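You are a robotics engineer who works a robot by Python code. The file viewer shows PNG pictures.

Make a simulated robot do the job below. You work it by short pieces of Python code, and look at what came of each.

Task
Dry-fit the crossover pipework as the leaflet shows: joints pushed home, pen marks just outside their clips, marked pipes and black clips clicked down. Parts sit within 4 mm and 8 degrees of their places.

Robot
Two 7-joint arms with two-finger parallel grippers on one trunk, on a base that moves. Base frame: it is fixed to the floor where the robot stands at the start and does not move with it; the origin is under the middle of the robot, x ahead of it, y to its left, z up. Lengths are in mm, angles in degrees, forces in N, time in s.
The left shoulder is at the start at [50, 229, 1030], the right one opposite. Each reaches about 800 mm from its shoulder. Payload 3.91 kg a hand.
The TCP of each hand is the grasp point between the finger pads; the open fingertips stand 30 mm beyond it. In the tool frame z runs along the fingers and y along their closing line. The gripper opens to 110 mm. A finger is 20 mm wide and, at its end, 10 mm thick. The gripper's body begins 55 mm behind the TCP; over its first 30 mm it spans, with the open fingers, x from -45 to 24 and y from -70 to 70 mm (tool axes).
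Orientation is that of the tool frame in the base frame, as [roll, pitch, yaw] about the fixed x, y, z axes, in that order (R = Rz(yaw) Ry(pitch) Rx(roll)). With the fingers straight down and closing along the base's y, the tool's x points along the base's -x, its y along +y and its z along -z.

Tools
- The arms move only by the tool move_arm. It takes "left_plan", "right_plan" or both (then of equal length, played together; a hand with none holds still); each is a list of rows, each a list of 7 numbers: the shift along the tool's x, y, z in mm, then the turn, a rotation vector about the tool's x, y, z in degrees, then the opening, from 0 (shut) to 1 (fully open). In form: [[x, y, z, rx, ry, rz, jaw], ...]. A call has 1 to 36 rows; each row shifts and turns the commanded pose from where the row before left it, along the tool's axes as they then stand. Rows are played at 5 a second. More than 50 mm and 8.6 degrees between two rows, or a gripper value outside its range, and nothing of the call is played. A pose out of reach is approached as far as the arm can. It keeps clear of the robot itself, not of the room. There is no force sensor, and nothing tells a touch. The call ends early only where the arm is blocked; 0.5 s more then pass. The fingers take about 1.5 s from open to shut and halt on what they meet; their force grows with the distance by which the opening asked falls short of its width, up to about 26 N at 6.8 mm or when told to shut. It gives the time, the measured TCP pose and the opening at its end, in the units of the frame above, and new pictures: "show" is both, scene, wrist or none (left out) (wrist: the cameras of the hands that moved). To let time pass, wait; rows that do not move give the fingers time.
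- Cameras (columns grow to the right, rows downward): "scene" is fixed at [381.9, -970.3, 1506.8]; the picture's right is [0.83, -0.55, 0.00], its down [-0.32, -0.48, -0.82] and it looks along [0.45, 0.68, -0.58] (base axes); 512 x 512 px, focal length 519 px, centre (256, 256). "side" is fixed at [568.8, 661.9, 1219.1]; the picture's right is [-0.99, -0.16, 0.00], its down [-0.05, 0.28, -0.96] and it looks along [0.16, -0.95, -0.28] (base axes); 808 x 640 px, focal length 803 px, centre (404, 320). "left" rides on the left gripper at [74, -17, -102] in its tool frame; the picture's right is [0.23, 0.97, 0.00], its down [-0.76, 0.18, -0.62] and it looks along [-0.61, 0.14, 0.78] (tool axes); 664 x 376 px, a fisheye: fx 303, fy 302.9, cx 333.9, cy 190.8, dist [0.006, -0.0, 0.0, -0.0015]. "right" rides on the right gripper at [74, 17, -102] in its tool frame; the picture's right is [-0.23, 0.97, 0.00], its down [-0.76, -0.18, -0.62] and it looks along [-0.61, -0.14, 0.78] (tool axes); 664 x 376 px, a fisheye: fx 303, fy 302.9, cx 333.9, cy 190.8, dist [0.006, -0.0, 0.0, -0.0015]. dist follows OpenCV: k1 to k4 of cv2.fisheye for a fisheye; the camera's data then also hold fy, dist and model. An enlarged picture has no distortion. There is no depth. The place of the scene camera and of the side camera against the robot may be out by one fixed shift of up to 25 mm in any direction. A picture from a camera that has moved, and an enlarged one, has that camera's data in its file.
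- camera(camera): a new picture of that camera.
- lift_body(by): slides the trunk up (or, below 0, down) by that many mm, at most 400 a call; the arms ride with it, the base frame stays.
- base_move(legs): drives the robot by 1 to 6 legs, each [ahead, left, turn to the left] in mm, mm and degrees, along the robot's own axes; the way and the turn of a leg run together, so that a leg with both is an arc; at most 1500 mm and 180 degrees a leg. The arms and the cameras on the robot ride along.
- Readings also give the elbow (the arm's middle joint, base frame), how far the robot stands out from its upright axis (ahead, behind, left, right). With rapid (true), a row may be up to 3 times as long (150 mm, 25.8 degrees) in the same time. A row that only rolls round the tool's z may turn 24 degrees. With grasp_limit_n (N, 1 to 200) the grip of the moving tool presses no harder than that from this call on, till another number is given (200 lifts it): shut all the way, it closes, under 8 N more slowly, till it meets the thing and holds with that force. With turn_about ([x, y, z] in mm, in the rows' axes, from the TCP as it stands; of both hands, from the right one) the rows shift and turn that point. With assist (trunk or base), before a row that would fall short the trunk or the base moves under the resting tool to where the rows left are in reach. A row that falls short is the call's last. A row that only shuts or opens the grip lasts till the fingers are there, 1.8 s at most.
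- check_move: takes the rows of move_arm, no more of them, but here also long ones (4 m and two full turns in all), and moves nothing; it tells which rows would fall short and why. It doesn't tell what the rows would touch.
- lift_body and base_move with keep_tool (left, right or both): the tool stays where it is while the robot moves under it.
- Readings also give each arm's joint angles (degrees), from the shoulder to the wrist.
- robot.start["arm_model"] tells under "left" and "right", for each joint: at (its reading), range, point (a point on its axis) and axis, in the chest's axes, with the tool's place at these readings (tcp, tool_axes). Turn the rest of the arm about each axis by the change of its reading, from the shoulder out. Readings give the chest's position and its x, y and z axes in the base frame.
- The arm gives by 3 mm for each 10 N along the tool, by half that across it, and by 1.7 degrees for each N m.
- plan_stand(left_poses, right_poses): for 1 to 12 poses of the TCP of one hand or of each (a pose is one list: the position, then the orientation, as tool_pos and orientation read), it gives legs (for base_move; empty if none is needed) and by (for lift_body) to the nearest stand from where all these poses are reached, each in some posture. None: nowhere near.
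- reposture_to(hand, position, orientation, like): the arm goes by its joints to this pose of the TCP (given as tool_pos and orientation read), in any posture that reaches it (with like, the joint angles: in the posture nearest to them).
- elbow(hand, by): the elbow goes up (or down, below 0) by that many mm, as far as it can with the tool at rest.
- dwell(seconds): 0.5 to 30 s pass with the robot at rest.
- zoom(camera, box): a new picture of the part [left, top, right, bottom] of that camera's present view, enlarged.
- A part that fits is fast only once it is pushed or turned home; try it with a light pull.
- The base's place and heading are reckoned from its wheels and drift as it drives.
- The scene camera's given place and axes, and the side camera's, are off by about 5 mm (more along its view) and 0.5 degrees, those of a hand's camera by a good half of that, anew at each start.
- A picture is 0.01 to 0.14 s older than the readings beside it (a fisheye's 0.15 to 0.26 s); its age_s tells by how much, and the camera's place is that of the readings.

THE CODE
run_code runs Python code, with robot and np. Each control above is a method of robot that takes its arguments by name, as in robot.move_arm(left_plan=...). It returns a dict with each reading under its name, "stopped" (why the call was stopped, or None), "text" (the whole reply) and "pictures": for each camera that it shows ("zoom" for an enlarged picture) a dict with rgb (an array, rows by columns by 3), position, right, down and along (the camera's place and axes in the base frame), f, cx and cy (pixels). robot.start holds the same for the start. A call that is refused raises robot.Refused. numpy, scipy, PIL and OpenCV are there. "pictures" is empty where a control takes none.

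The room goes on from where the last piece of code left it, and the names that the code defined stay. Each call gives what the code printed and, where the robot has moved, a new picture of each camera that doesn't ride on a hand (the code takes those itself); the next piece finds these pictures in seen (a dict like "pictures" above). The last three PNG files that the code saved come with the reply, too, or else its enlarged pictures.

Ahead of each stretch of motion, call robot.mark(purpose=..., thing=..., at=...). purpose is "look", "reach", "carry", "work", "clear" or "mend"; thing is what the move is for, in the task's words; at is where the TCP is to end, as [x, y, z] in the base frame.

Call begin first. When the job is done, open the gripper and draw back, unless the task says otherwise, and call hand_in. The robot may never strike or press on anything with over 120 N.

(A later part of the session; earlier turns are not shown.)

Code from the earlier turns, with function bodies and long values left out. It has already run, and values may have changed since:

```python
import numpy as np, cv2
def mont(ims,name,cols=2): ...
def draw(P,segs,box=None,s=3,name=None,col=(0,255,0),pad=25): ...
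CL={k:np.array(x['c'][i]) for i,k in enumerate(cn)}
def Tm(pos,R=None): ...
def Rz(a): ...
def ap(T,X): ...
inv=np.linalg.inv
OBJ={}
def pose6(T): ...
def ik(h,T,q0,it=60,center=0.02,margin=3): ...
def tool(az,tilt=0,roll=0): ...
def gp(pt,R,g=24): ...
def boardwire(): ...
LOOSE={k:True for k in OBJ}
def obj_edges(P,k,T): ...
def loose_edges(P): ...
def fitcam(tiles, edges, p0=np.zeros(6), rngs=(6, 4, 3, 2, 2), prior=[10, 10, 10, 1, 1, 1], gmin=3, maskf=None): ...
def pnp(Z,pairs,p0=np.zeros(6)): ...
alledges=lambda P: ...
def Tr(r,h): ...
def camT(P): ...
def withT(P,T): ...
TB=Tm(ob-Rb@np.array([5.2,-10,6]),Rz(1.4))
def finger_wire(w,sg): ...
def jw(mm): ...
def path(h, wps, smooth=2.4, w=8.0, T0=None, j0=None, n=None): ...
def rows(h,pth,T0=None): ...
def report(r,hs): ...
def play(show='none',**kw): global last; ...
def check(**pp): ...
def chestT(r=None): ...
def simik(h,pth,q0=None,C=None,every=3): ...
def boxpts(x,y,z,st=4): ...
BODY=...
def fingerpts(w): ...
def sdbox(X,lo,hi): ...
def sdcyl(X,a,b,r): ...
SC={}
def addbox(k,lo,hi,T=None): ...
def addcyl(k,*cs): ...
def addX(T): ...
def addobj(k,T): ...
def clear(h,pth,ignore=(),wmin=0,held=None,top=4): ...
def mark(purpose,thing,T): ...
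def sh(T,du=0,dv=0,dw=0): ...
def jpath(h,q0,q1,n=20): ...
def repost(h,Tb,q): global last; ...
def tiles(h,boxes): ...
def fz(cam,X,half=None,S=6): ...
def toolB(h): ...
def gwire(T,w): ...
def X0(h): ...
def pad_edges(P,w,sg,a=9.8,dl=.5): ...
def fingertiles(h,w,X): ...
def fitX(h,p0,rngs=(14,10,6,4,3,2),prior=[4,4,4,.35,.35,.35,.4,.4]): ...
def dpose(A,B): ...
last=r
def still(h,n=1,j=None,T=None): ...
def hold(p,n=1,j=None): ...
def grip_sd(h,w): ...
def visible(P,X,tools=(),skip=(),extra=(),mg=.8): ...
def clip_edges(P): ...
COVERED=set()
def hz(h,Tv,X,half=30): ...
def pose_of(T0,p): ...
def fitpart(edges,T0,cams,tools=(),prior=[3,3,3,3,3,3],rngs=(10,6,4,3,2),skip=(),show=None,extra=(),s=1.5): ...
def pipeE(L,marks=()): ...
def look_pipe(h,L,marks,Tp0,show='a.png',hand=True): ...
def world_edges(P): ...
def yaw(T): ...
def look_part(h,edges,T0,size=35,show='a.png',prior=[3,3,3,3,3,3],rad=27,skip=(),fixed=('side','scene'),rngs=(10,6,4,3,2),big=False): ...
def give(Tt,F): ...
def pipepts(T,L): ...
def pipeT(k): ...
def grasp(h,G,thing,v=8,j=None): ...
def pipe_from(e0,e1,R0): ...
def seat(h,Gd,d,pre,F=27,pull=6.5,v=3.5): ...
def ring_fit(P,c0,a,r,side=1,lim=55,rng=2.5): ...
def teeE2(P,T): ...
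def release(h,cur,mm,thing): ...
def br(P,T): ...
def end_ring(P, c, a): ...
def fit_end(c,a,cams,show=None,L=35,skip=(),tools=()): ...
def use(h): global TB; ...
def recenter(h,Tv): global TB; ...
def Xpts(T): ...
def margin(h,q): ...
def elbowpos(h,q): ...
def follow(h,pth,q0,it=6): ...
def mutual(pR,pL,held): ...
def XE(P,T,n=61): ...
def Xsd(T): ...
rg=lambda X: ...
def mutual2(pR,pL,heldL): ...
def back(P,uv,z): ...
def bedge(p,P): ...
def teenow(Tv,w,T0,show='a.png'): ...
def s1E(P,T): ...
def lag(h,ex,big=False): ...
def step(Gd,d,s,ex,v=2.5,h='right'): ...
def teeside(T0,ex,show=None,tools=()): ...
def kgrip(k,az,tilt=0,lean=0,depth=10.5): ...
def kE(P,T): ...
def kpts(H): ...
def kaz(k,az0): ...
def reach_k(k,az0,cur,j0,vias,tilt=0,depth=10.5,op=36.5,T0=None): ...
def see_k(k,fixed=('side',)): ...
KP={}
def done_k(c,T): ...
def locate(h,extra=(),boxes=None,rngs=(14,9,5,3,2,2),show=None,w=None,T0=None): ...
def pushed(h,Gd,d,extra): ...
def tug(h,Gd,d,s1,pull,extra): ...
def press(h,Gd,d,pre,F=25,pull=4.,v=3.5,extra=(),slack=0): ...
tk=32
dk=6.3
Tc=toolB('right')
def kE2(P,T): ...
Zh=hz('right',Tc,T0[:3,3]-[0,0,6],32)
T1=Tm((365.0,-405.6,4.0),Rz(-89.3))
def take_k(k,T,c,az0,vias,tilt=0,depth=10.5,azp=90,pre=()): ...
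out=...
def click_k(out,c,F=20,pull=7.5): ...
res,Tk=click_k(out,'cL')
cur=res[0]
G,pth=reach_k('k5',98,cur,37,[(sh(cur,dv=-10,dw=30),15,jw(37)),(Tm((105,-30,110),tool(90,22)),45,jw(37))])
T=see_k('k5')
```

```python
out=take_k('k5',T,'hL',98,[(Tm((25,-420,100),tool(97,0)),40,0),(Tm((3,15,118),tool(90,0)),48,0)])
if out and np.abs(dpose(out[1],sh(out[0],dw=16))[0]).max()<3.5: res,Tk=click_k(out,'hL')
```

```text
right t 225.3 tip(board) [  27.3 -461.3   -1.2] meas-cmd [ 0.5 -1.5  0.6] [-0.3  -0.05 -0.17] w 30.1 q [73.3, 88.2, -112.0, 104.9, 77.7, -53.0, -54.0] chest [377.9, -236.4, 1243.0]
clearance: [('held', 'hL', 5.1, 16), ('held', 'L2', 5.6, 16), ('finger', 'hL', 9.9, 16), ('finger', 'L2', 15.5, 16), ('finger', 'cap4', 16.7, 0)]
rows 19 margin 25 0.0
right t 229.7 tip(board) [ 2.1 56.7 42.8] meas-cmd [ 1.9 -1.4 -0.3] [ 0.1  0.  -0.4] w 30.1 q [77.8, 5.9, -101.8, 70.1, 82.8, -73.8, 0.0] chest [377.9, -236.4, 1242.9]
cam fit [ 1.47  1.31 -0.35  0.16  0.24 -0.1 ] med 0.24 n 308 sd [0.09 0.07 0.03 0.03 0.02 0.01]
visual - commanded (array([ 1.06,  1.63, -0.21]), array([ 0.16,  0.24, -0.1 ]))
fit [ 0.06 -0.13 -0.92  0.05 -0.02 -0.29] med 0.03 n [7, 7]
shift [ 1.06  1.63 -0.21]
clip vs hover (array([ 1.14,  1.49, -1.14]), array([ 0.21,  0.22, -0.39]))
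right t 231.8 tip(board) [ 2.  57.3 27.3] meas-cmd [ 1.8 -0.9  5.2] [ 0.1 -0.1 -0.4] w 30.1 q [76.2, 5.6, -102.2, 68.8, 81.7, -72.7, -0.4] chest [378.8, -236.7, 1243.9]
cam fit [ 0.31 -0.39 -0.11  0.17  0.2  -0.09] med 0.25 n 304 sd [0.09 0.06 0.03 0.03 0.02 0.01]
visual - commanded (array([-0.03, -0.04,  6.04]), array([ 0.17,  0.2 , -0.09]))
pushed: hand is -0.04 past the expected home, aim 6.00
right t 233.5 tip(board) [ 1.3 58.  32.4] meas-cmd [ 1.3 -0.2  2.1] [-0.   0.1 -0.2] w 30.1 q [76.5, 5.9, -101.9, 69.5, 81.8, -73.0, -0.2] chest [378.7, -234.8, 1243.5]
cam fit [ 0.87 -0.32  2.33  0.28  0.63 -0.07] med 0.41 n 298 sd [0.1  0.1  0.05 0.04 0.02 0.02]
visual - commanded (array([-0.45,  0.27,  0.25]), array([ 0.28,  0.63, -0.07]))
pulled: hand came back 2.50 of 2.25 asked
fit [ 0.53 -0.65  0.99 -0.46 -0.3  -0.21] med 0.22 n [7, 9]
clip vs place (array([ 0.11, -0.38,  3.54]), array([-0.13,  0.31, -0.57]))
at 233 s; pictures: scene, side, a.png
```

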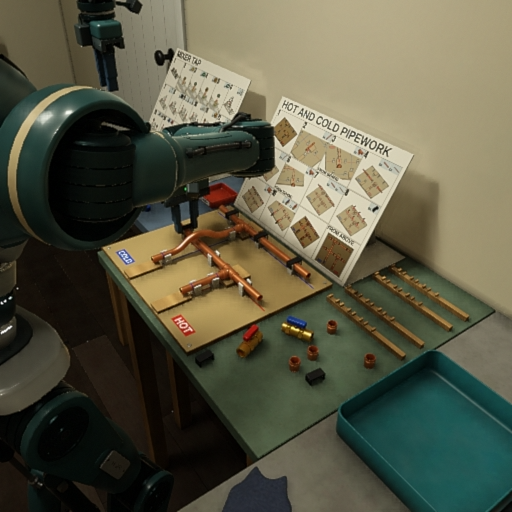

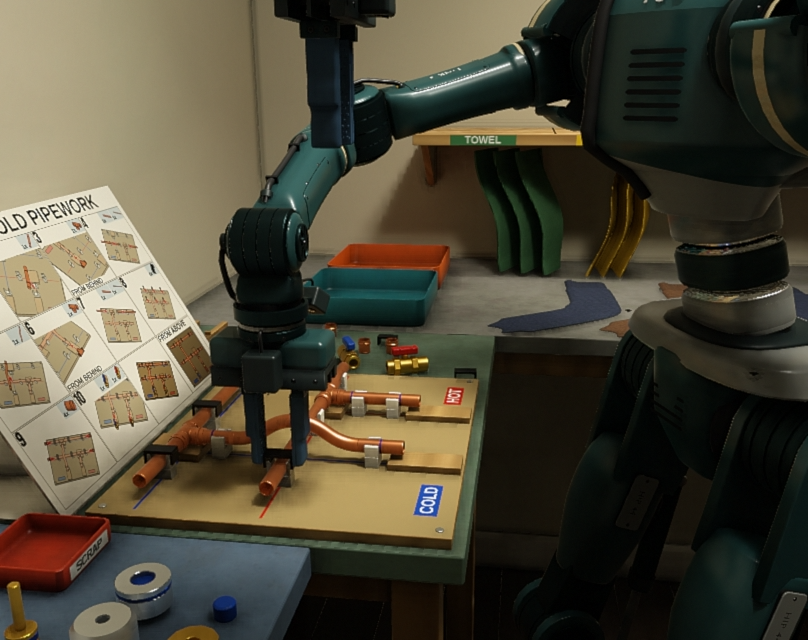

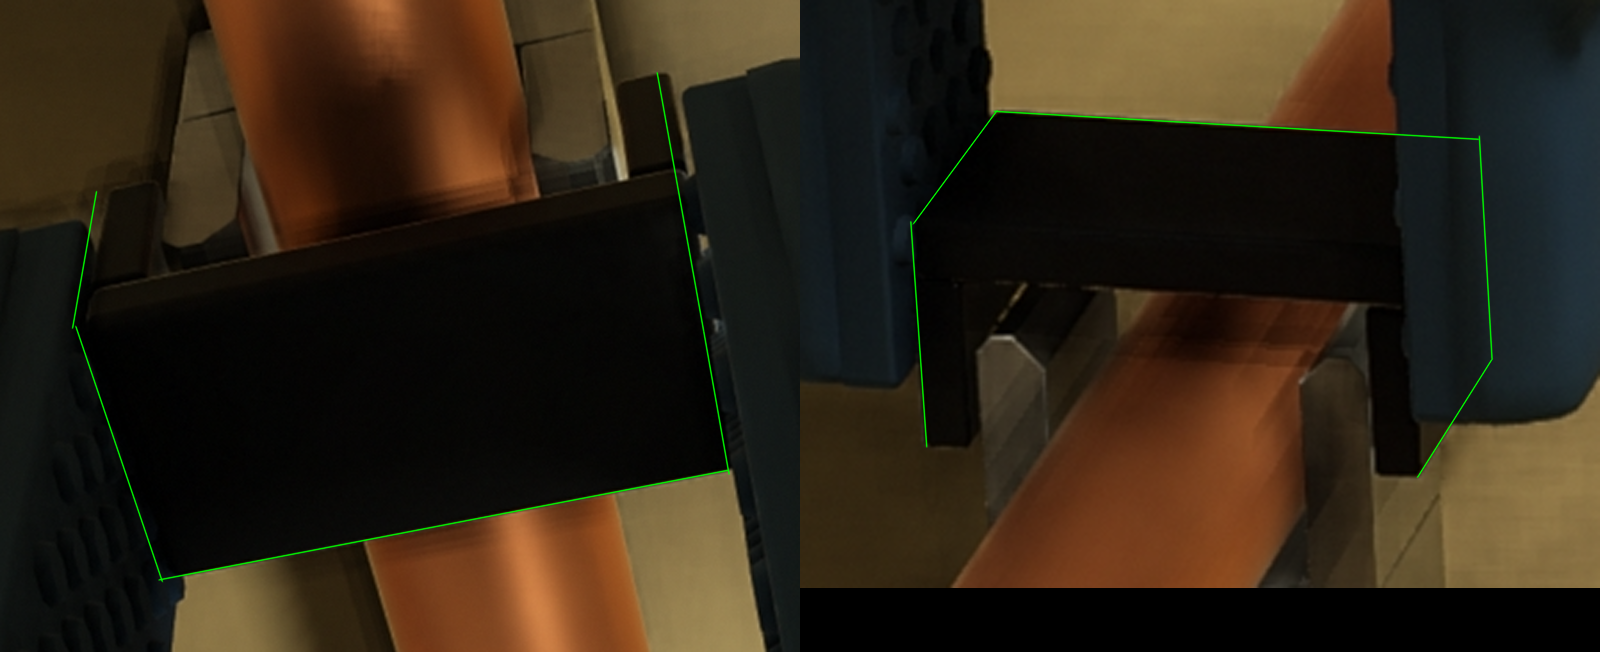

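```python
P=out[0]; ex=[lambda X:np.linalg.norm(X-P[:3,3]-[0,0,-4],axis=1)-20]
Tv,tl=locate('right',extra=ex,T0=sh(toolB('right'),dw=1.5),rngs=(20,12,7,4,3,2),show='b.png')
T0=Tv@inv(out[2])@out[1]
T=fitpart(kE,T0,[hz('right',Tv,T0[:3,3]-[0,0,8],30),fz('side',T0[:3,3])],[('right',Tv,29)],skip=('hL',),prior=[1,1,2,1,.5,.5],rngs=(12,8,5,3,2),show='a.png'); print('clip vs place',dpose(T,P))
print(last['text'])
```

```text
cam fit [ 0.28 -0.35 -0.05  0.23  0.26 -0.09] med 0.24 n 307 sd [0.08 0.06 0.03 0.03 0.02 0.01]
visual - commanded (array([-0.17,  0.14,  1.66]), array([ 0.23,  0.26, -0.09]))
fit [ 0.05  0.06 -0.13 -0.36 -0.11 -0.09] med 0.06 n [7, 9]
clip vs place (array([-0.12,  0.19,  3.83]), array([-0.08,  0.12, -0.47]))
t: 233.5
left_tool_pos: [718.8, 86.0, 1200.6]
left_orientation: [-179.9, -0.1, 1.2]
left_grip_width: 30.1
left_joint angles: [130.5, 34.0, -116.8, 98.9, -57.9, 84.1, 31.8]
left_elbow: [451.7, 223.1, 1414.1]
right_tool_pos: [811.3, -22.1, 888.5]
right_orientation: [179.9, 0.0, -88.8]
right_grip_width: 30.1
right_joint angles: [76.5, 5.9, -101.9, 69.5, 81.8, -73.0, -0.2]
right_elbow: [797.5, -308.1, 1167.9]
right joints allow a turn about the tool's z of: [170.0, -170.0]
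trunk travel left (down, up): [-465.0, 38.0]
robot x, y, heading: [379.0, -235.2, 24.6]
stands out: [545.0, 295.0, 458.0, 308.0]
chest position: [378.7, -234.8, 1243.5]
chest axes: [[0.9083, 0.4183, -0.0002], [-0.4183, 0.9083, 0.0], [0.0002, 0.0001, 1.0]]
at 233 s; pictures: b.png, a.png
```

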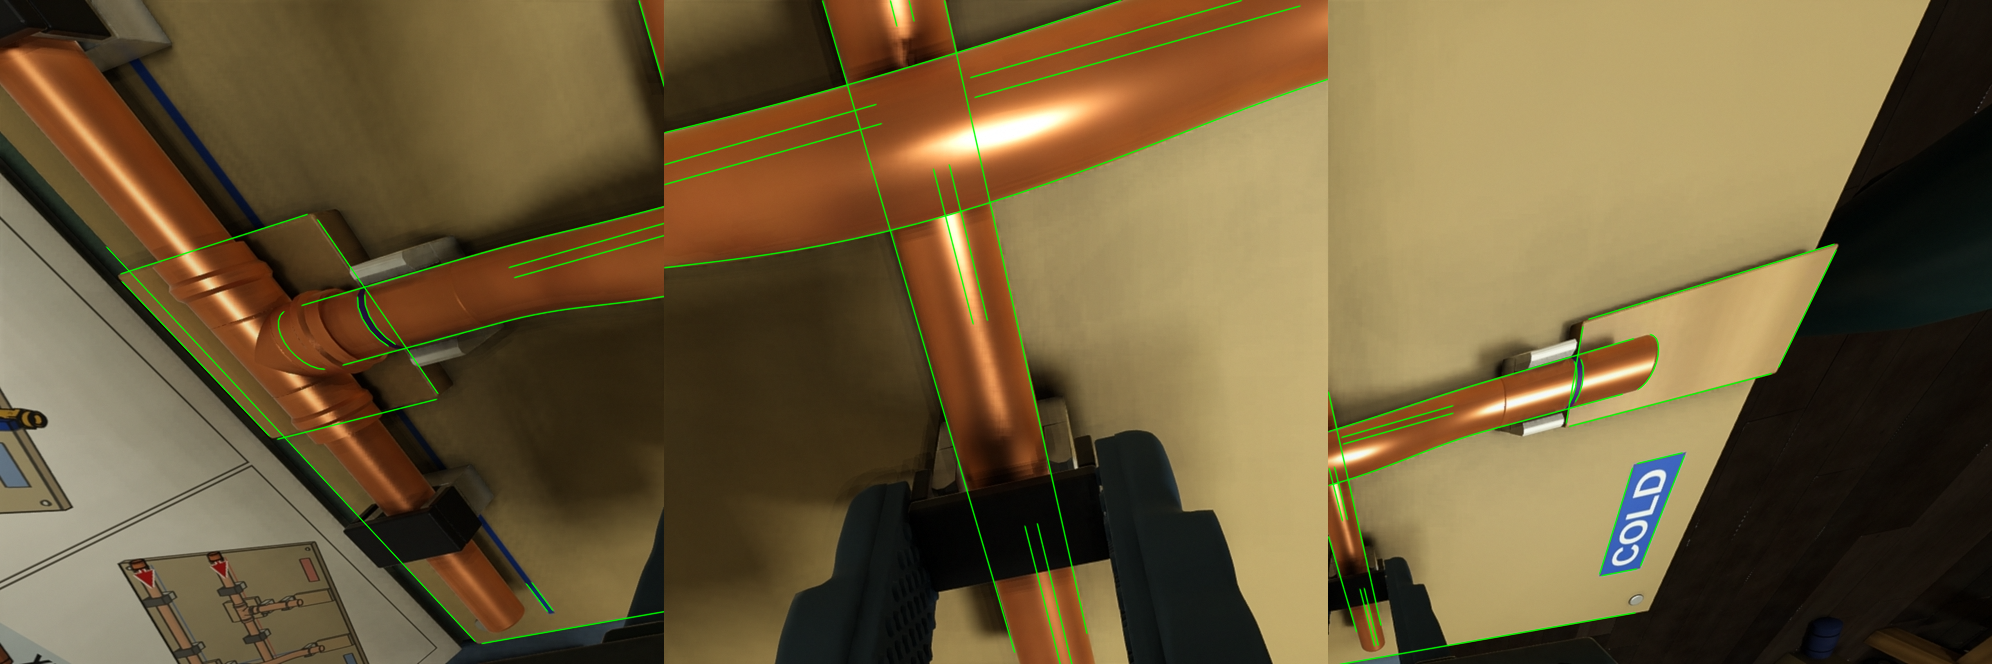

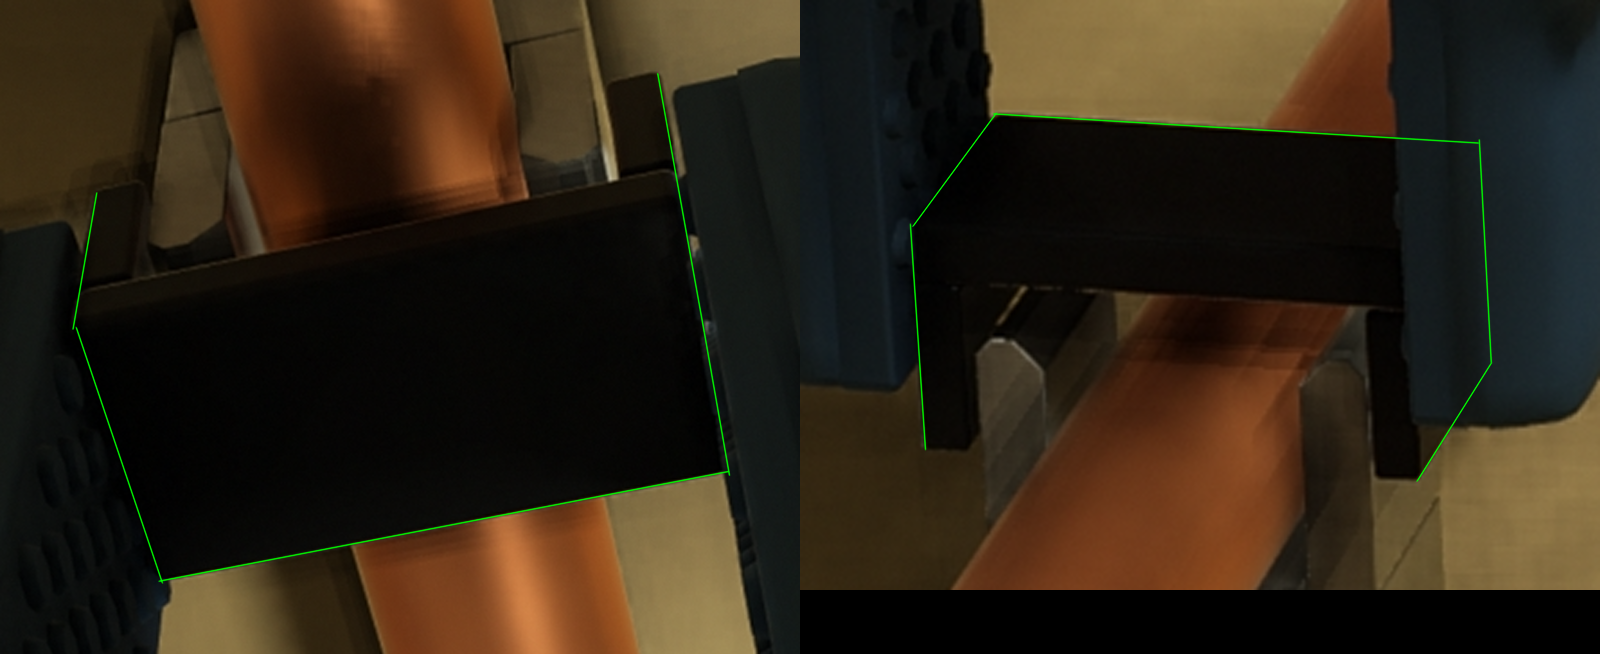

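```python
Gp=res[0]
mark('mend','black clip',Gp)
r=play(right=hold(path('right',[(sh(Gp,dw=13),5,0)],smooth=1),1))
ex=[lambda X:np.linalg.norm(X-P[:3,3]-[0,0,2],axis=1)-22]
Tv,tl=locate('right',extra=ex,rngs=(20,12,7,4,3,2))
res=press('right',Gp,(0,0,-1),[(sh(Gp,dw=9),3)],F=26,pull=5,v=4.5,extra=ex)
T2=res[1]; T0=T2@inv(out[2])@out[1]
Tk=fitpart(kE,T0,[hz('right',T2,T0[:3,3]-[0,0,8],30),fz('side',T0[:3,3])],[('right',T2,29)],skip=('hL',),prior=[1,1,2,1,.5,.5],rngs=(12,8,5,3,2),show='a.png'); print('clip vs place',dpose(Tk,P))
```

```text
right t 234.6 tip(board) [ 1.4 57.6 40.6] meas-cmd [ 1.4 -0.6 -0.5] [ 0.1  0.1 -0.3] w 30.1 q [77.4, 6.3, -101.3, 70.6, 82.1, -74.1, 0.2] chest [378.5, -234.9, 1243.4]
cam fit [ 0.23 -0.05 -0.55  0.17  0.25 -0.1 ] med 0.24 n 309 sd [0.08 0.07 0.03 0.03 0.02 0.01]
visual - commanded (array([-0.2 ,  0.3 , -0.42]), array([ 0.17,  0.25, -0.1 ]))
right t 236.7 tip(board) [ 2.8 57.5 26.8] meas-cmd [ 2.7 -0.6  6.5] [-0.1 -0.1 -0.3] w 30.1 q [76.6, 5.3, -103.1, 68.6, 82.3, -72.1, -0.3] chest [377.1, -238.0, 1244.4]
cam fit [ 0.01 -0.24 -0.11  0.11  0.1  -0.13] med 0.25 n 301 sd [0.08 0.06 0.03 0.03 0.02 0.01]
visual - commanded (array([-0.04, -0.03,  7.8 ]), array([ 0.11,  0.1 , -0.13]))
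pushed: hand is 0.00 past the expected home, aim 7.80
right t 238.0 tip(board) [ 2.7 57.6 26.9] meas-cmd [ 2.7 -0.6 -2.7] [-0.   0.2 -0.3] w 30.1 q [76.7, 5.7, -103.0, 69.3, 82.3, -72.1, -0.1] chest [378.0, -236.5, 1244.9]
cam fit [ 0.4  -0.35 -0.09  0.15  0.25 -0.09] med 0.25 n 301 sd [0.08 0.06 0.03 0.03 0.02 0.01]
visual - commanded (array([-0.04, -0.05, -1.47]), array([ 0.15,  0.25, -0.09]))
pulled: hand came back 0.03 of 1.50 asked
fit [ 0.01 -0.05  0.03 -0.27 -0.09 -0.1 ] med 0.07 n [7, 9]
clip vs place (array([-0.02, -0.1 ,  0.1 ]), array([-0.07,  0.14, -0.48]))
at 238 s; pictures: scene, side, a.png
```

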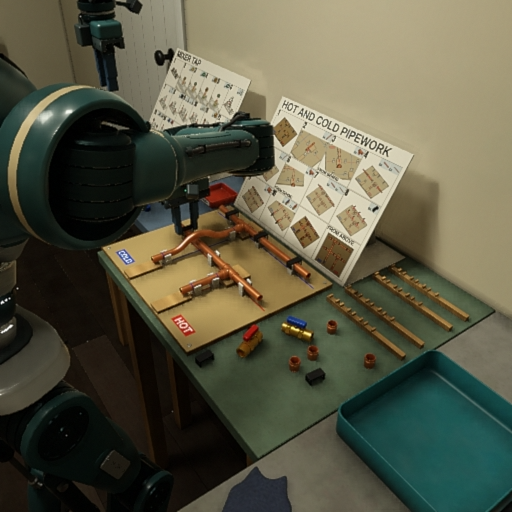

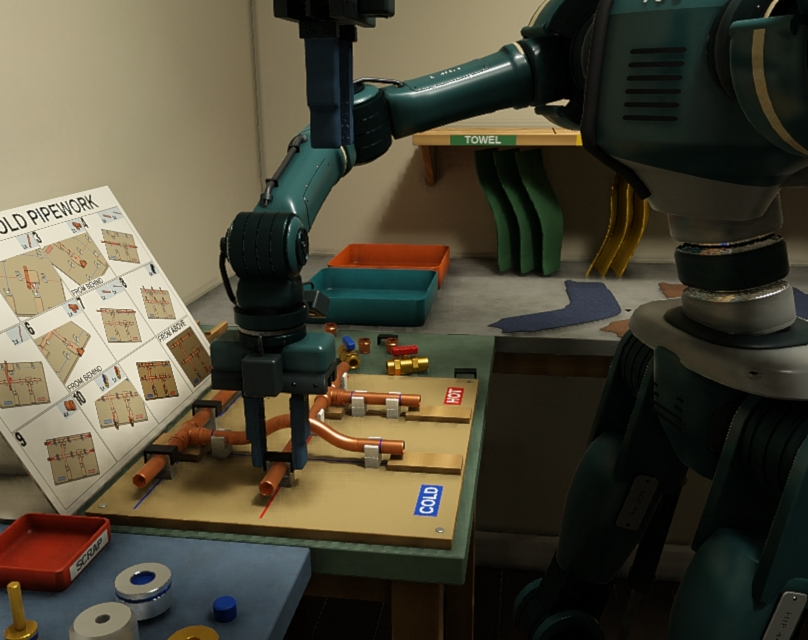

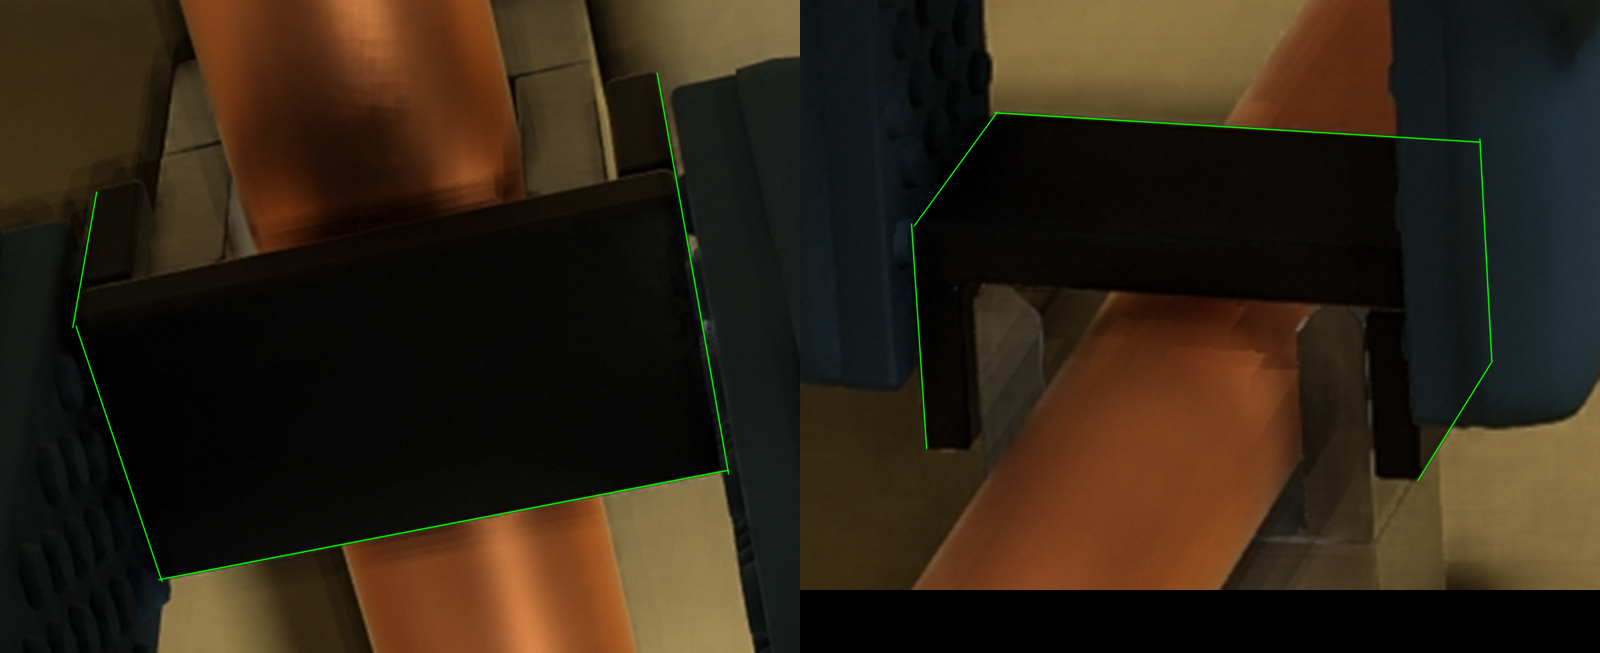

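```python
done_k('hL',Tk); cur=res[0]
G,pth=reach_k('k4',85,cur,37,[(sh(cur,dw=32),15,jw(37)),(Tm((0,20,112),tool(90,0)),40,jw(37)),(Tm((-5,-60,114),tool(90,0)),48,jw(37))])
release('right',cur,37,'black clip')
mark('reach','black clip',G); r=play(right=hold(pth,2))
T=see_k('k4')
ims=[]
for c in KP:
    Z=fz('side',KP[c][:3,3]); ims.append(draw(Z,kE(Z,KP[c]),s=1.5,pad=40))
mont(ims,'b.png',2)
```

```text
clearance: [('finger', 'k4', 3.0, 17), ('finger', 'table', 4.4, 17), ('finger', 'k_hL', 18.0, 0), ('finger', 'cap3', 18.6, 17), ('finger', 'hL', 22.6, 0)]
rows 19 margin 18 0.0
right t 238.8 tip(board) [ 1.3 57.5 28.2] meas-cmd [ 1.3 -0.7  0.1] [-0.   0.2 -0.3] w 36.9 q [76.7, 5.6, -102.9, 69.0, 82.3, -72.2, -0.3] chest [377.8, -236.7, 1245.0]
right t 243.0 tip(board) [ -21.5 -435.9   18.3] meas-cmd [ 2.4 -0.1  0.6] [-0.09  0.21 -0.21] w 36.9 q [75.0, 93.6, -114.1, 118.2, 70.1, -55.9, -30.9] chest [378.4, -236.4, 1245.7]
cam fit [-1.96 -2.09  0.11  0.31 -0.42 -0.18] med 0.31 n 147 sd [0.32 0.35 0.26 0.13 0.11 0.05]
visual - commanded (array([-0.81, -1.47,  0.65]), array([ 0.31, -0.42, -0.18]))
shift [-0.81 -1.47  0.65]
fit [-0.04  0.02  0.01  0.    0.    0.17] med 0.23 n [35, 30]
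clip [ -23.9 -435.8    2.7    0.     0.    -4.8]
at 243 s; pictures: scene, side, a.png, b.png
```

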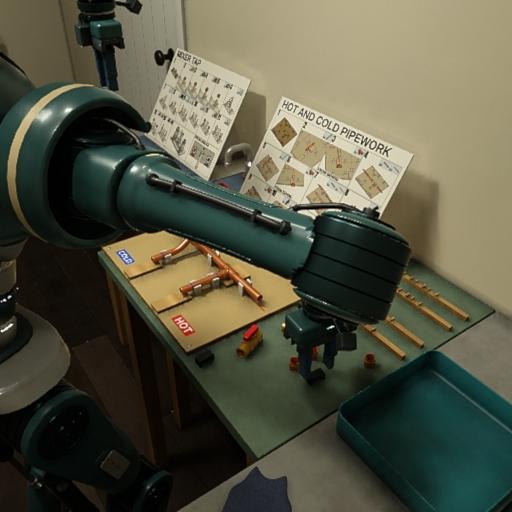

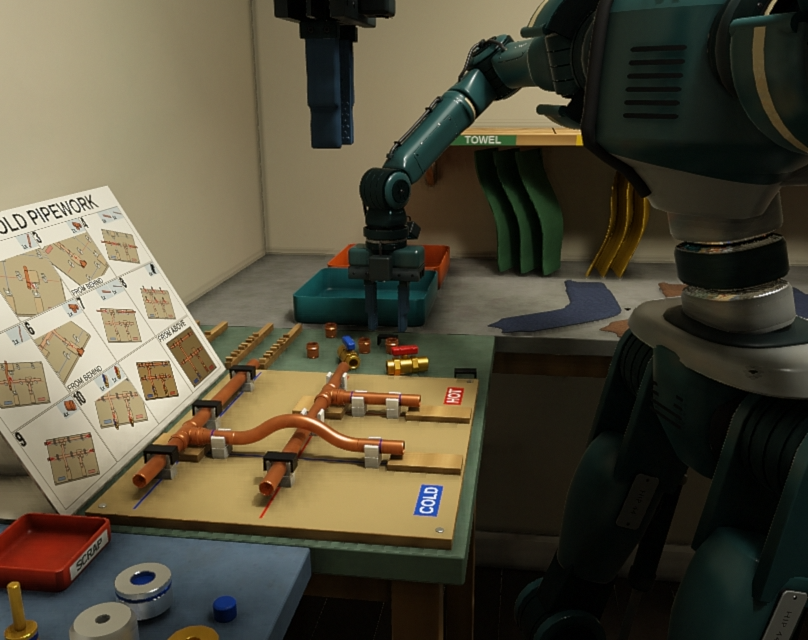

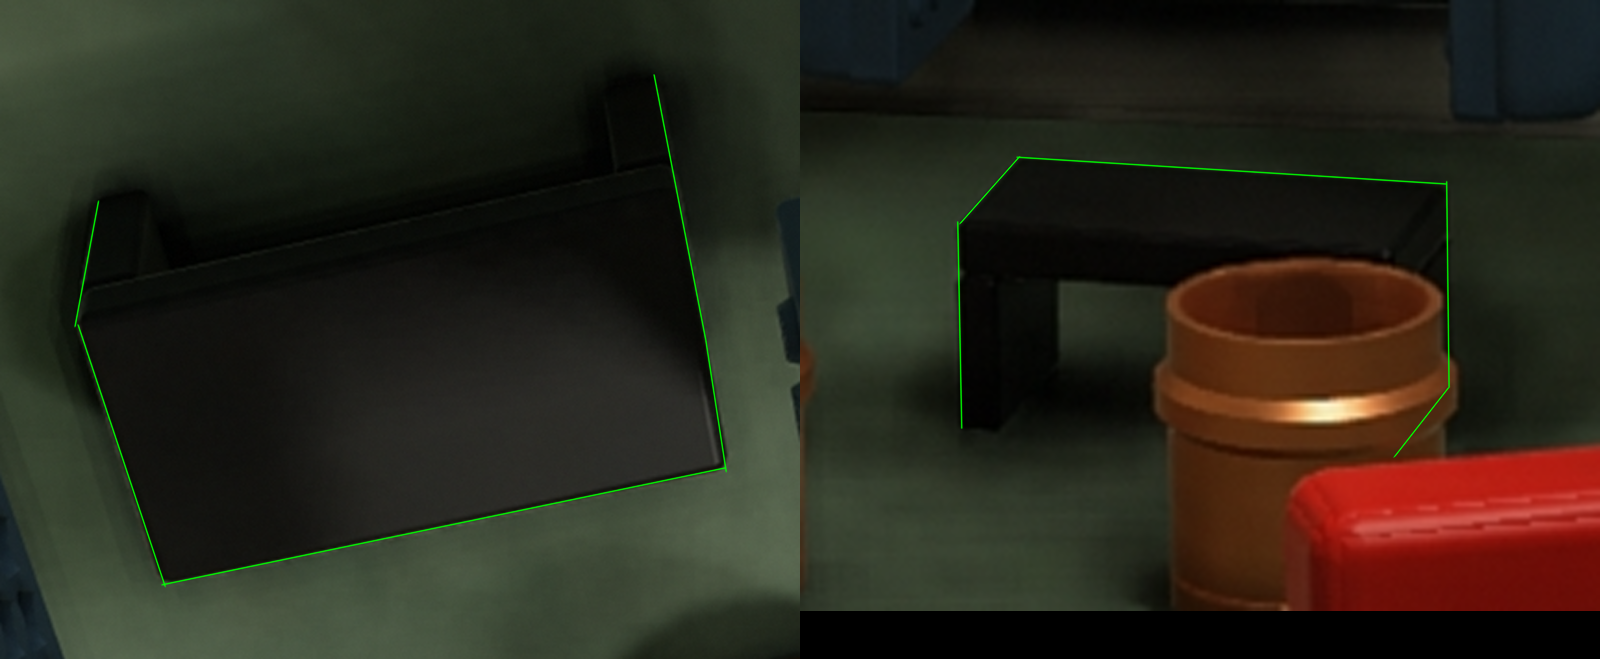

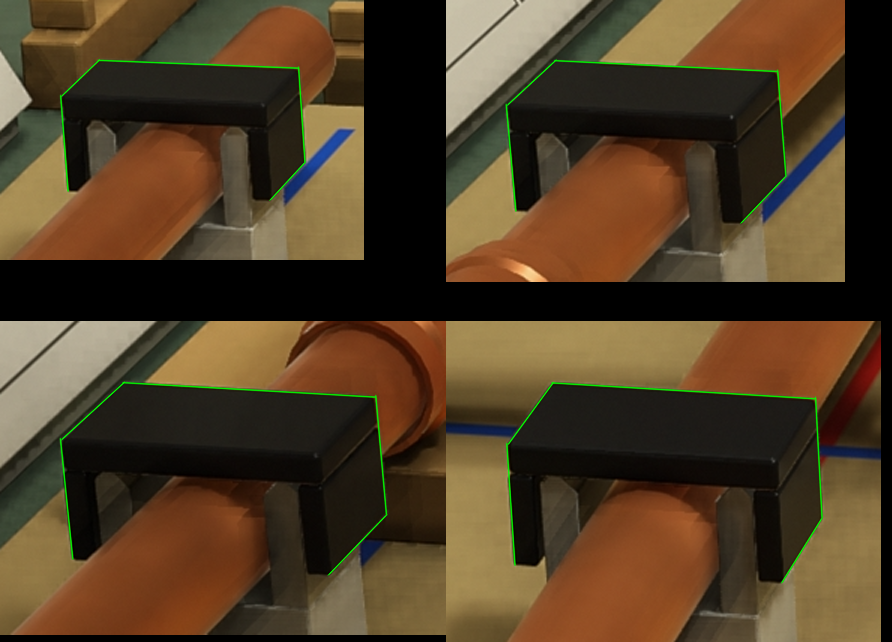

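```python
out=take_k('k4',T,'hM',85,[(Tm((-20,-400,98),tool(86,0)),40,0),(Tm((-2,-120,102),tool(90,0)),48,0)])
if out and np.abs(dpose(out[1],sh(out[0],dw=16))[0]).max()<3.5: res,Tk=click_k(out,'hM',F=26,pull=5)
```

```text
right t 244.8 tip(board) [ -22.5 -435.4   -0.7] meas-cmd [1.4 0.4 1.1] [-0.09  0.11  0.01] w 30.2 q [72.8, 90.5, -115.5, 115.7, 68.5, -52.4, -29.5] chest [378.5, -236.4, 1245.7]
clearance: [('held', 'hM', 5.1, 13), ('held', 'L2', 5.6, 13), ('finger', 'hM', 9.9, 13), ('finger', 'L2', 15.6, 13), ('finger', 'cap3', 16.6, 0)]
rows 16 margin 18 0.0
right t 248.5 tip(board) [  2.4 -65.2  43.4] meas-cmd [ 2.4 -0.7  0.3] [-0.3   0.19 -0.2 ] w 30.2 q [79.6, 28.2, -105.2, 96.0, 78.4, -71.5, 4.3] chest [378.9, -236.8, 1245.3]
cam fit [ 1.56  1.93  0.19 -0.13  0.28  0.05] med 0.26 n 415 sd [0.05 0.08 0.04 0.03 0.01 0.01]
visual - commanded (array([ 0.88,  1.66, -0.04]), array([-0.13,  0.28,  0.05]))
fit [ 0.19 -0.56 -0.   -0.31 -0.15 -0.49] med 0.04 n [7, 9]
shift [ 0.88  1.66 -0.04]
clip vs hover (array([ 1.09,  1.11, -0.05]), array([-0.44,  0.13, -0.44]))
right t 250.8 tip(board) [  2.2 -64.4  26.8] meas-cmd [ 2.2 -0.4  7.5] [-0.4  -0.11 -0.1 ] w 30.2 q [77.7, 27.6, -105.7, 94.3, 76.9, -70.2, 4.0] chest [375.9, -237.2, 1245.1]
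cam fit [ 0.4   0.39  0.29 -0.19  0.14  0.09] med 0.27 n 369 sd [0.04 0.08 0.03 0.03 0.01 0.01]
visual - commanded (array([-0.01, -0.01,  7.82]), array([-0.19,  0.14,  0.09]))
pushed: hand is -0.02 past the expected home, aim 7.80
right t 252.1 tip(board) [  2.2 -64.4  26.9] meas-cmd [ 2.3 -0.4 -1.7] [-0.3   0.19 -0.  ] w 30.2 q [77.7, 27.8, -105.6, 94.8, 76.8, -70.3, 4.1] chest [377.8, -237.0, 1245.2]
cam fit [ 0.76  0.46  0.36 -0.23  0.26  0.17] med 0.26 n 372 sd [0.04 0.08 0.03 0.03 0.01 0.01]
visual - commanded (array([-0.02, -0.01, -1.5 ]), array([-0.23,  0.26,  0.17]))
pulled: hand came back -0.00 of 1.50 asked
fit [-0.1  -0.01  0.03 -0.01  0.01 -0.3 ] med 0.03 n [7, 7]
clip vs place (array([-0.11, -0.01,  0.05]), array([-0.56,  0.12, -0.62]))
at 252 s; pictures: scene, side, a.png
```

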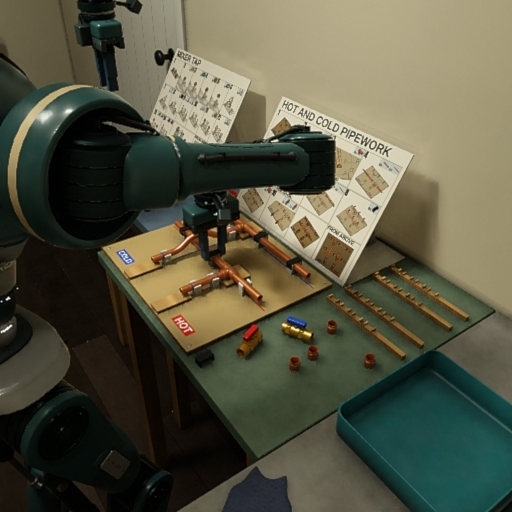

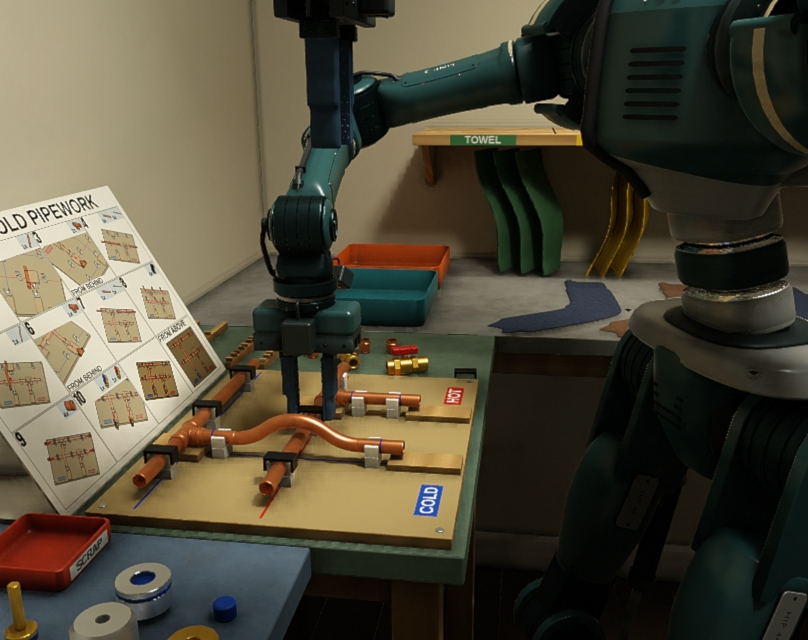

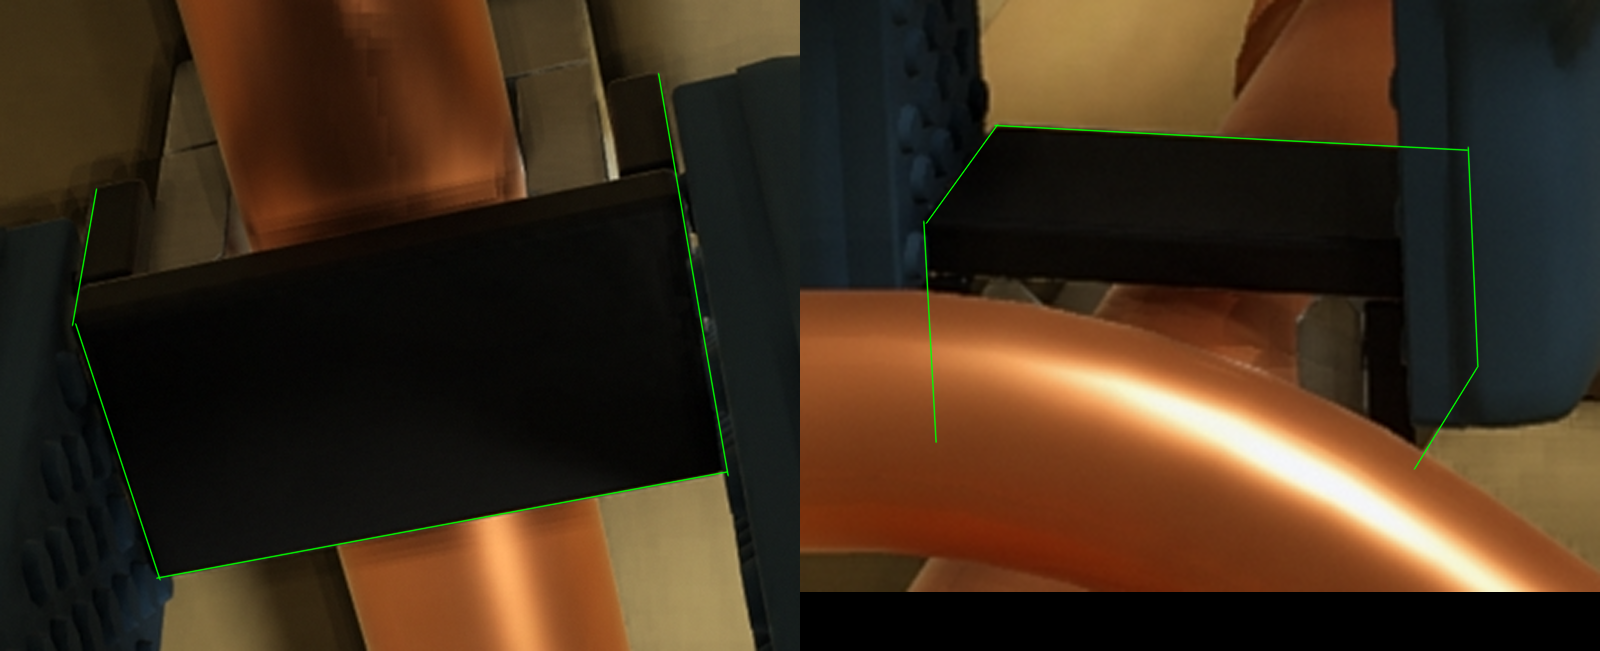

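```python
done_k('hM',Tk); cur=res[0]
q0=np.array(last['right_joint angles']); Ci=inv(chestT())
def tryT(T,q=None,lab=''):
    q,e=ik('right',Ci@TB@T,q0 if q is None else q,it=80,center=.01); print(lab,q.round(),'e',round(e,1),'m',round(margin('right',q))); return q
for t in(0,-12,-20):
    G=kgrip('k1',kaz('k1',94),t,depth=10.5-abs(t)*.14)
    tryT(G,lab='k1 %d'%t); tryT(sh(G,dw=45),lab='   up'); clear('right',[(TB@G,jw(37))],top=4)
print('caps')
for k in('cap1','cap2','cap3','cap4'):
    c=OBJ[k][:3,3]
    for az in(120,90,60,30,0,-30,-60,-90):
        G=gp((c[0],c[1],2.6),tool(az,-52),25)
        q,e=ik('right',Ci@TB@G,q0,it=80,center=.01)
        X=np.concatenate([ap(G,fingerpts(28)),ap(G,BODY['right'])]); ds=sorted((round(float(f(X).min()),1),n) for n,f in SC.items() if n not in(k,'k1'))[:3]
        print(k,az,q.round(),round(e,1),round(margin('right',q)),ds)
```

```text
k1 0 [ 36.  71. -90. 139.  39. -72.   5.] e 0.0 m 5
   up [-10.  58. -29. 141.  42. -94. -16.] e 26.4 m 3
clearance: [('finger', 'k1', 3.3, 0), ('finger', 'table', 4.5, 0), ('finger', 'board', 15.4, 0), ('finger', 'vred', 21.8, 0)]
k1 -12 [ 46.  60. -98. 137.  43. -88.  13.] e 0.0 m 7
   up [  17.   57.  -58.  141.   43. -107.    0.] e 11.8 m 3
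clearance: [('finger', 'k1', 3.3, 0), ('finger', 'table', 4.1, 0), ('finger', 'board', 13.6, 0), ('finger', 'vred', 25.4, 0)]
k1 -20 [  54.   52. -106.  133.   49.  -95.   19.] e 0.0 m 11
   up [  63.   53. -108.  140.   56.  -98.   22.] e 0.0 m 4
clearance: [('finger', 'k1', 3.3, 0), ('finger', 'table', 3.9, 0), ('finger', 'board', 12.2, 0), ('finger', 'vred', 25.5, 0)]
caps
cap1 120 [  61.   49. -107.  100.   34. -103.  -29.] 0.0 12 [(-0.2, 'vblue'), (3.8, 'table'), (18.0, 'board')]
cap1 90 [  66.   40. -107.   80.   60. -105.  -16.] 0.0 10 [(3.8, 'table'), (12.7, 'vblue'), (18.1, 'board')]
cap1 60 [  65.   35. -101.   57.   76. -109.  -10.] 0.0 6 [(3.8, 'table'), (11.9, 'vblue'), (12.0, 'stops135')]
cap1 30 [  62.   30.  -94.   31.   88. -112.   -5.] 0.0 3 [(-16.7, 'leaflet'), (3.8, 'table'), (12.9, 'stops135')]
cap1 0 [  65.   26. -143.   11.  153. -110.   -0.] 8.2 4 [(3.8, 'table'), (15.7, 'stops185'), (18.9, 'stops135')]
cap1 -30 [  51.   41.  -62.   23.  104. -110.   30.] 0.0 5 [(3.8, 'table'), (12.9, 'stops135'), (15.6, 'stops185')]
cap1 -60 [ 32.  58. -50.  51. 124. -89.  57.] 0.0 26 [(3.8, 'table'), (13.6, 'stops135'), (15.1, 'vblue')]
cap1 -90 [  7.  72. -39.  75. 143. -56.  70.] 0.0 21 [(3.8, 'table'), (8.3, 'cap4'), (13.3, 'vblue')]
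cap2 120 [  56.   55. -109.  114.   30. -108.  -20.] 0.0 7 [(-3.9, 'vblue'), (-0.0, 'vred'), (0.3, 'cap3')]
cap2 90 [  65.   49. -111.   98.   59. -107.   -5.] 0.0 8 [(-1.7, 'vblue'), (3.8, 'table'), (7.2, 'vred')]
cap2 60 [  64.   48. -105.   82.   78. -107.    4.] 0.0 8 [(-1.2, 'vblue'), (3.8, 'table'), (8.1, 'cap3')]
cap2 30 [  60.   49.  -95.   66.   93. -108.   12.] 0.0 7 [(-0.7, 'vblue'), (3.8, 'table'), (9.1, 'cap1')]
cap2 0 [  52.   54.  -83.   58.  106. -106.   24.] 0.0 9 [(0.9, 'vblue'), (3.8, 'table'), (12.7, 'cap1')]
cap2 -30 [ 40.  62. -68.  59. 119. -97.  40.] 0.0 18 [(3.8, 'table'), (5.2, 'vblue'), (8.2, 'cap4')]
cap2 -60 [ 21.  74. -57.  70. 138. -77.  52.] 0.0 26 [(-1.2, 'tray'), (3.8, 'table'), (6.4, 'vblue')]
cap2 -90 [-35.  66.   5.  87. 132. -58.  72.] 0.0 31 [(2.1, 'tray'), (3.8, 'table'), (9.0, 'cap3')]
cap3 120 [  55.   54. -114.  119.   30. -111.  -12.] 0.0 4 [(-5.8, 'vred'), (3.8, 'table'), (7.2, 'cap2')]
cap3 90 [  64.   50. -113.  106.   59. -108.    3.] 0.0 7 [(-5.2, 'vred'), (3.8, 'table'), (5.6, 'vblue')]
cap3 60 [  63.   51. -106.   92.   79. -106.   11.] 0.0 9 [(-4.6, 'vblue'), (-2.0, 'cap2'), (3.8, 'table')]
cap3 30 [  58.   55.  -95.   79.   94. -105.   19.] 0.0 10 [(0.7, 'vblue'), (1.6, 'cap2'), (3.8, 'table')]
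cap3 0 [  49.   61.  -83.   72.  108. -101.   30.] 0.0 14 [(3.8, 'table'), (7.8, 'cap2'), (12.2, 'vblue')]
cap3 -30 [ 35.  69. -70.  72. 122. -90.  42.] 0.0 25 [(1.2, 'cap2'), (3.8, 'table'), (14.9, 'tray')]
cap3 -60 [ 19.  81. -65.  81. 144. -68.  48.] 0.0 20 [(-2.4, 'tray'), (0.3, 'cap2'), (3.8, 'table')]
cap3 -90 [  90.   97. -144.   98.  161.  -42.   52.] 22.2 3 [(-0.3, 'tray'), (3.8, 'table'), (9.0, 'cap2')]
cap4 120 [ 50.  65. -97. 105.  24. -95. -36.] 0.0 20 [(3.8, 'table'), (8.2, 'cap2'), (12.4, 'vblue')]
cap4 90 [  60.   56. -101.   87.   50. -102.  -23.] 0.0 13 [(3.8, 'table'), (8.8, 'cap1'), (18.1, 'vblue')]
cap4 60 [  62.   49.  -99.   64.   70. -105.  -16.] 0.0 10 [(3.8, 'table'), (12.0, 'stops135'), (16.0, 'cap1')]
cap4 30 [  58.   42.  -89.   35.   81. -110.  -13.] 0.0 5 [(3.8, 'table'), (12.1, 'stops135'), (17.1, 'rail135')]
cap4 0 [  57.   32. -132.    5.  143. -112.  -13.] 63.7 3 [(-3.1, 'tray'), (3.8, 'table'), (21.9, 'rail185')]
cap4 -30 [  74.   39.  -90.    5.  138. -112.    4.] 325.1 3 [(-22.1, 'tray'), (3.8, 'table'), (18.9, 'rail135')]
cap4 -60 [  37.   56.  -47.   25.  116. -104.   39.] 0.0 11 [(-32.9, 'tray'), (3.8, 'table'), (19.3, 'rail135')]
cap4 -90 [ -3.  69. -22.  57. 139. -74.  62.] 0.0 25 [(-32.9, 'tray'), (3.8, 'table'), (27.2, 'rail135')]
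at 252 s; pictures: none, as the robot has not moved
```

```python
tk=-26; dk=7.2
G=kgrip('k1',kaz('k1',94),tk,depth=dk)
pth=path('right',[(sh(cur,dw=30),15,jw(37)),(Tm((-40,-120,102),tool(91,-14)),45,jw(37)),(sh(G,du=30,dv=35,dw=48),45,jw(37)),(sh(G,dv=6,dw=17),16,jw(37))],T0=TB@cur,j0=jw(37),w=8.4)
clear('right',pth[2:]+[(TB@G,jw(37))],top=6); q,mm,ee,Q=follow('right',pth+[(TB@G,0)],last['right_joint angles']); print('rows',len(pth),'margin',round(mm),round(ee,1),q.round())
c=check(right=pth+[(TB@G,jw(37))])
if 'every row is in reach' in c['text']:
    release('right',cur,37,'black clip')
    mark('reach','black clip',G); r=play(right=hold(pth,2))
    T=see_k('k1',('side','scene'))
```

```text
clearance: [('finger', 'k1', 3.3, 11), ('finger', 'table', 3.4, 11), ('finger', 'board', 10.9, 11), ('finger', 'k_hM', 15.2, 0), ('finger', 'hM', 19.1, 0), ('finger', 'L2', 22.6, 0)]
rows 13 margin 12 0.0 [  63.   45. -116.  130.   56.  -95.   25.]
14 rows: every row is in reach
right t 252.8 tip(board) [  2.2 -64.3  27.1] meas-cmd [ 2.3 -0.3 -0. ] [-0.3   0.19 -0.  ] w 37.1 q [77.7, 27.8, -105.6, 94.7, 76.8, -70.3, 4.1] chest [377.6, -237.2, 1245.4]
right t 255.9 tip(board) [-155.1 -284.3   18.1] meas-cmd [ 2.9 -0.4  0.1] [-0.02  0.18 -0.14] w 37.1 q [75.7, 40.1, -125.9, 132.2, 62.8, -89.1, 30.5] chest [378.1, -235.6, 1243.7]
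cam fit [ 0.24 -1.38  1.11  0.3   0.47  0.  ] med 0.26 n 226 sd [0.08 0.13 0.13 0.03 0.03 0.02]
visual - commanded (array([-0.97, -0.63,  1.04]), array([0.3 , 0.47, 0.  ]))
shift [-0.97 -0.63  1.04]
fit [-0.07  0.41 -0.05 -0.   -0.    0.53] med 0.47 n [31, 28, 27]
clip [-157.8 -292.1    2.7   -0.    -0.     4.9]
at 256 s; pictures: scene, side, a.png
```

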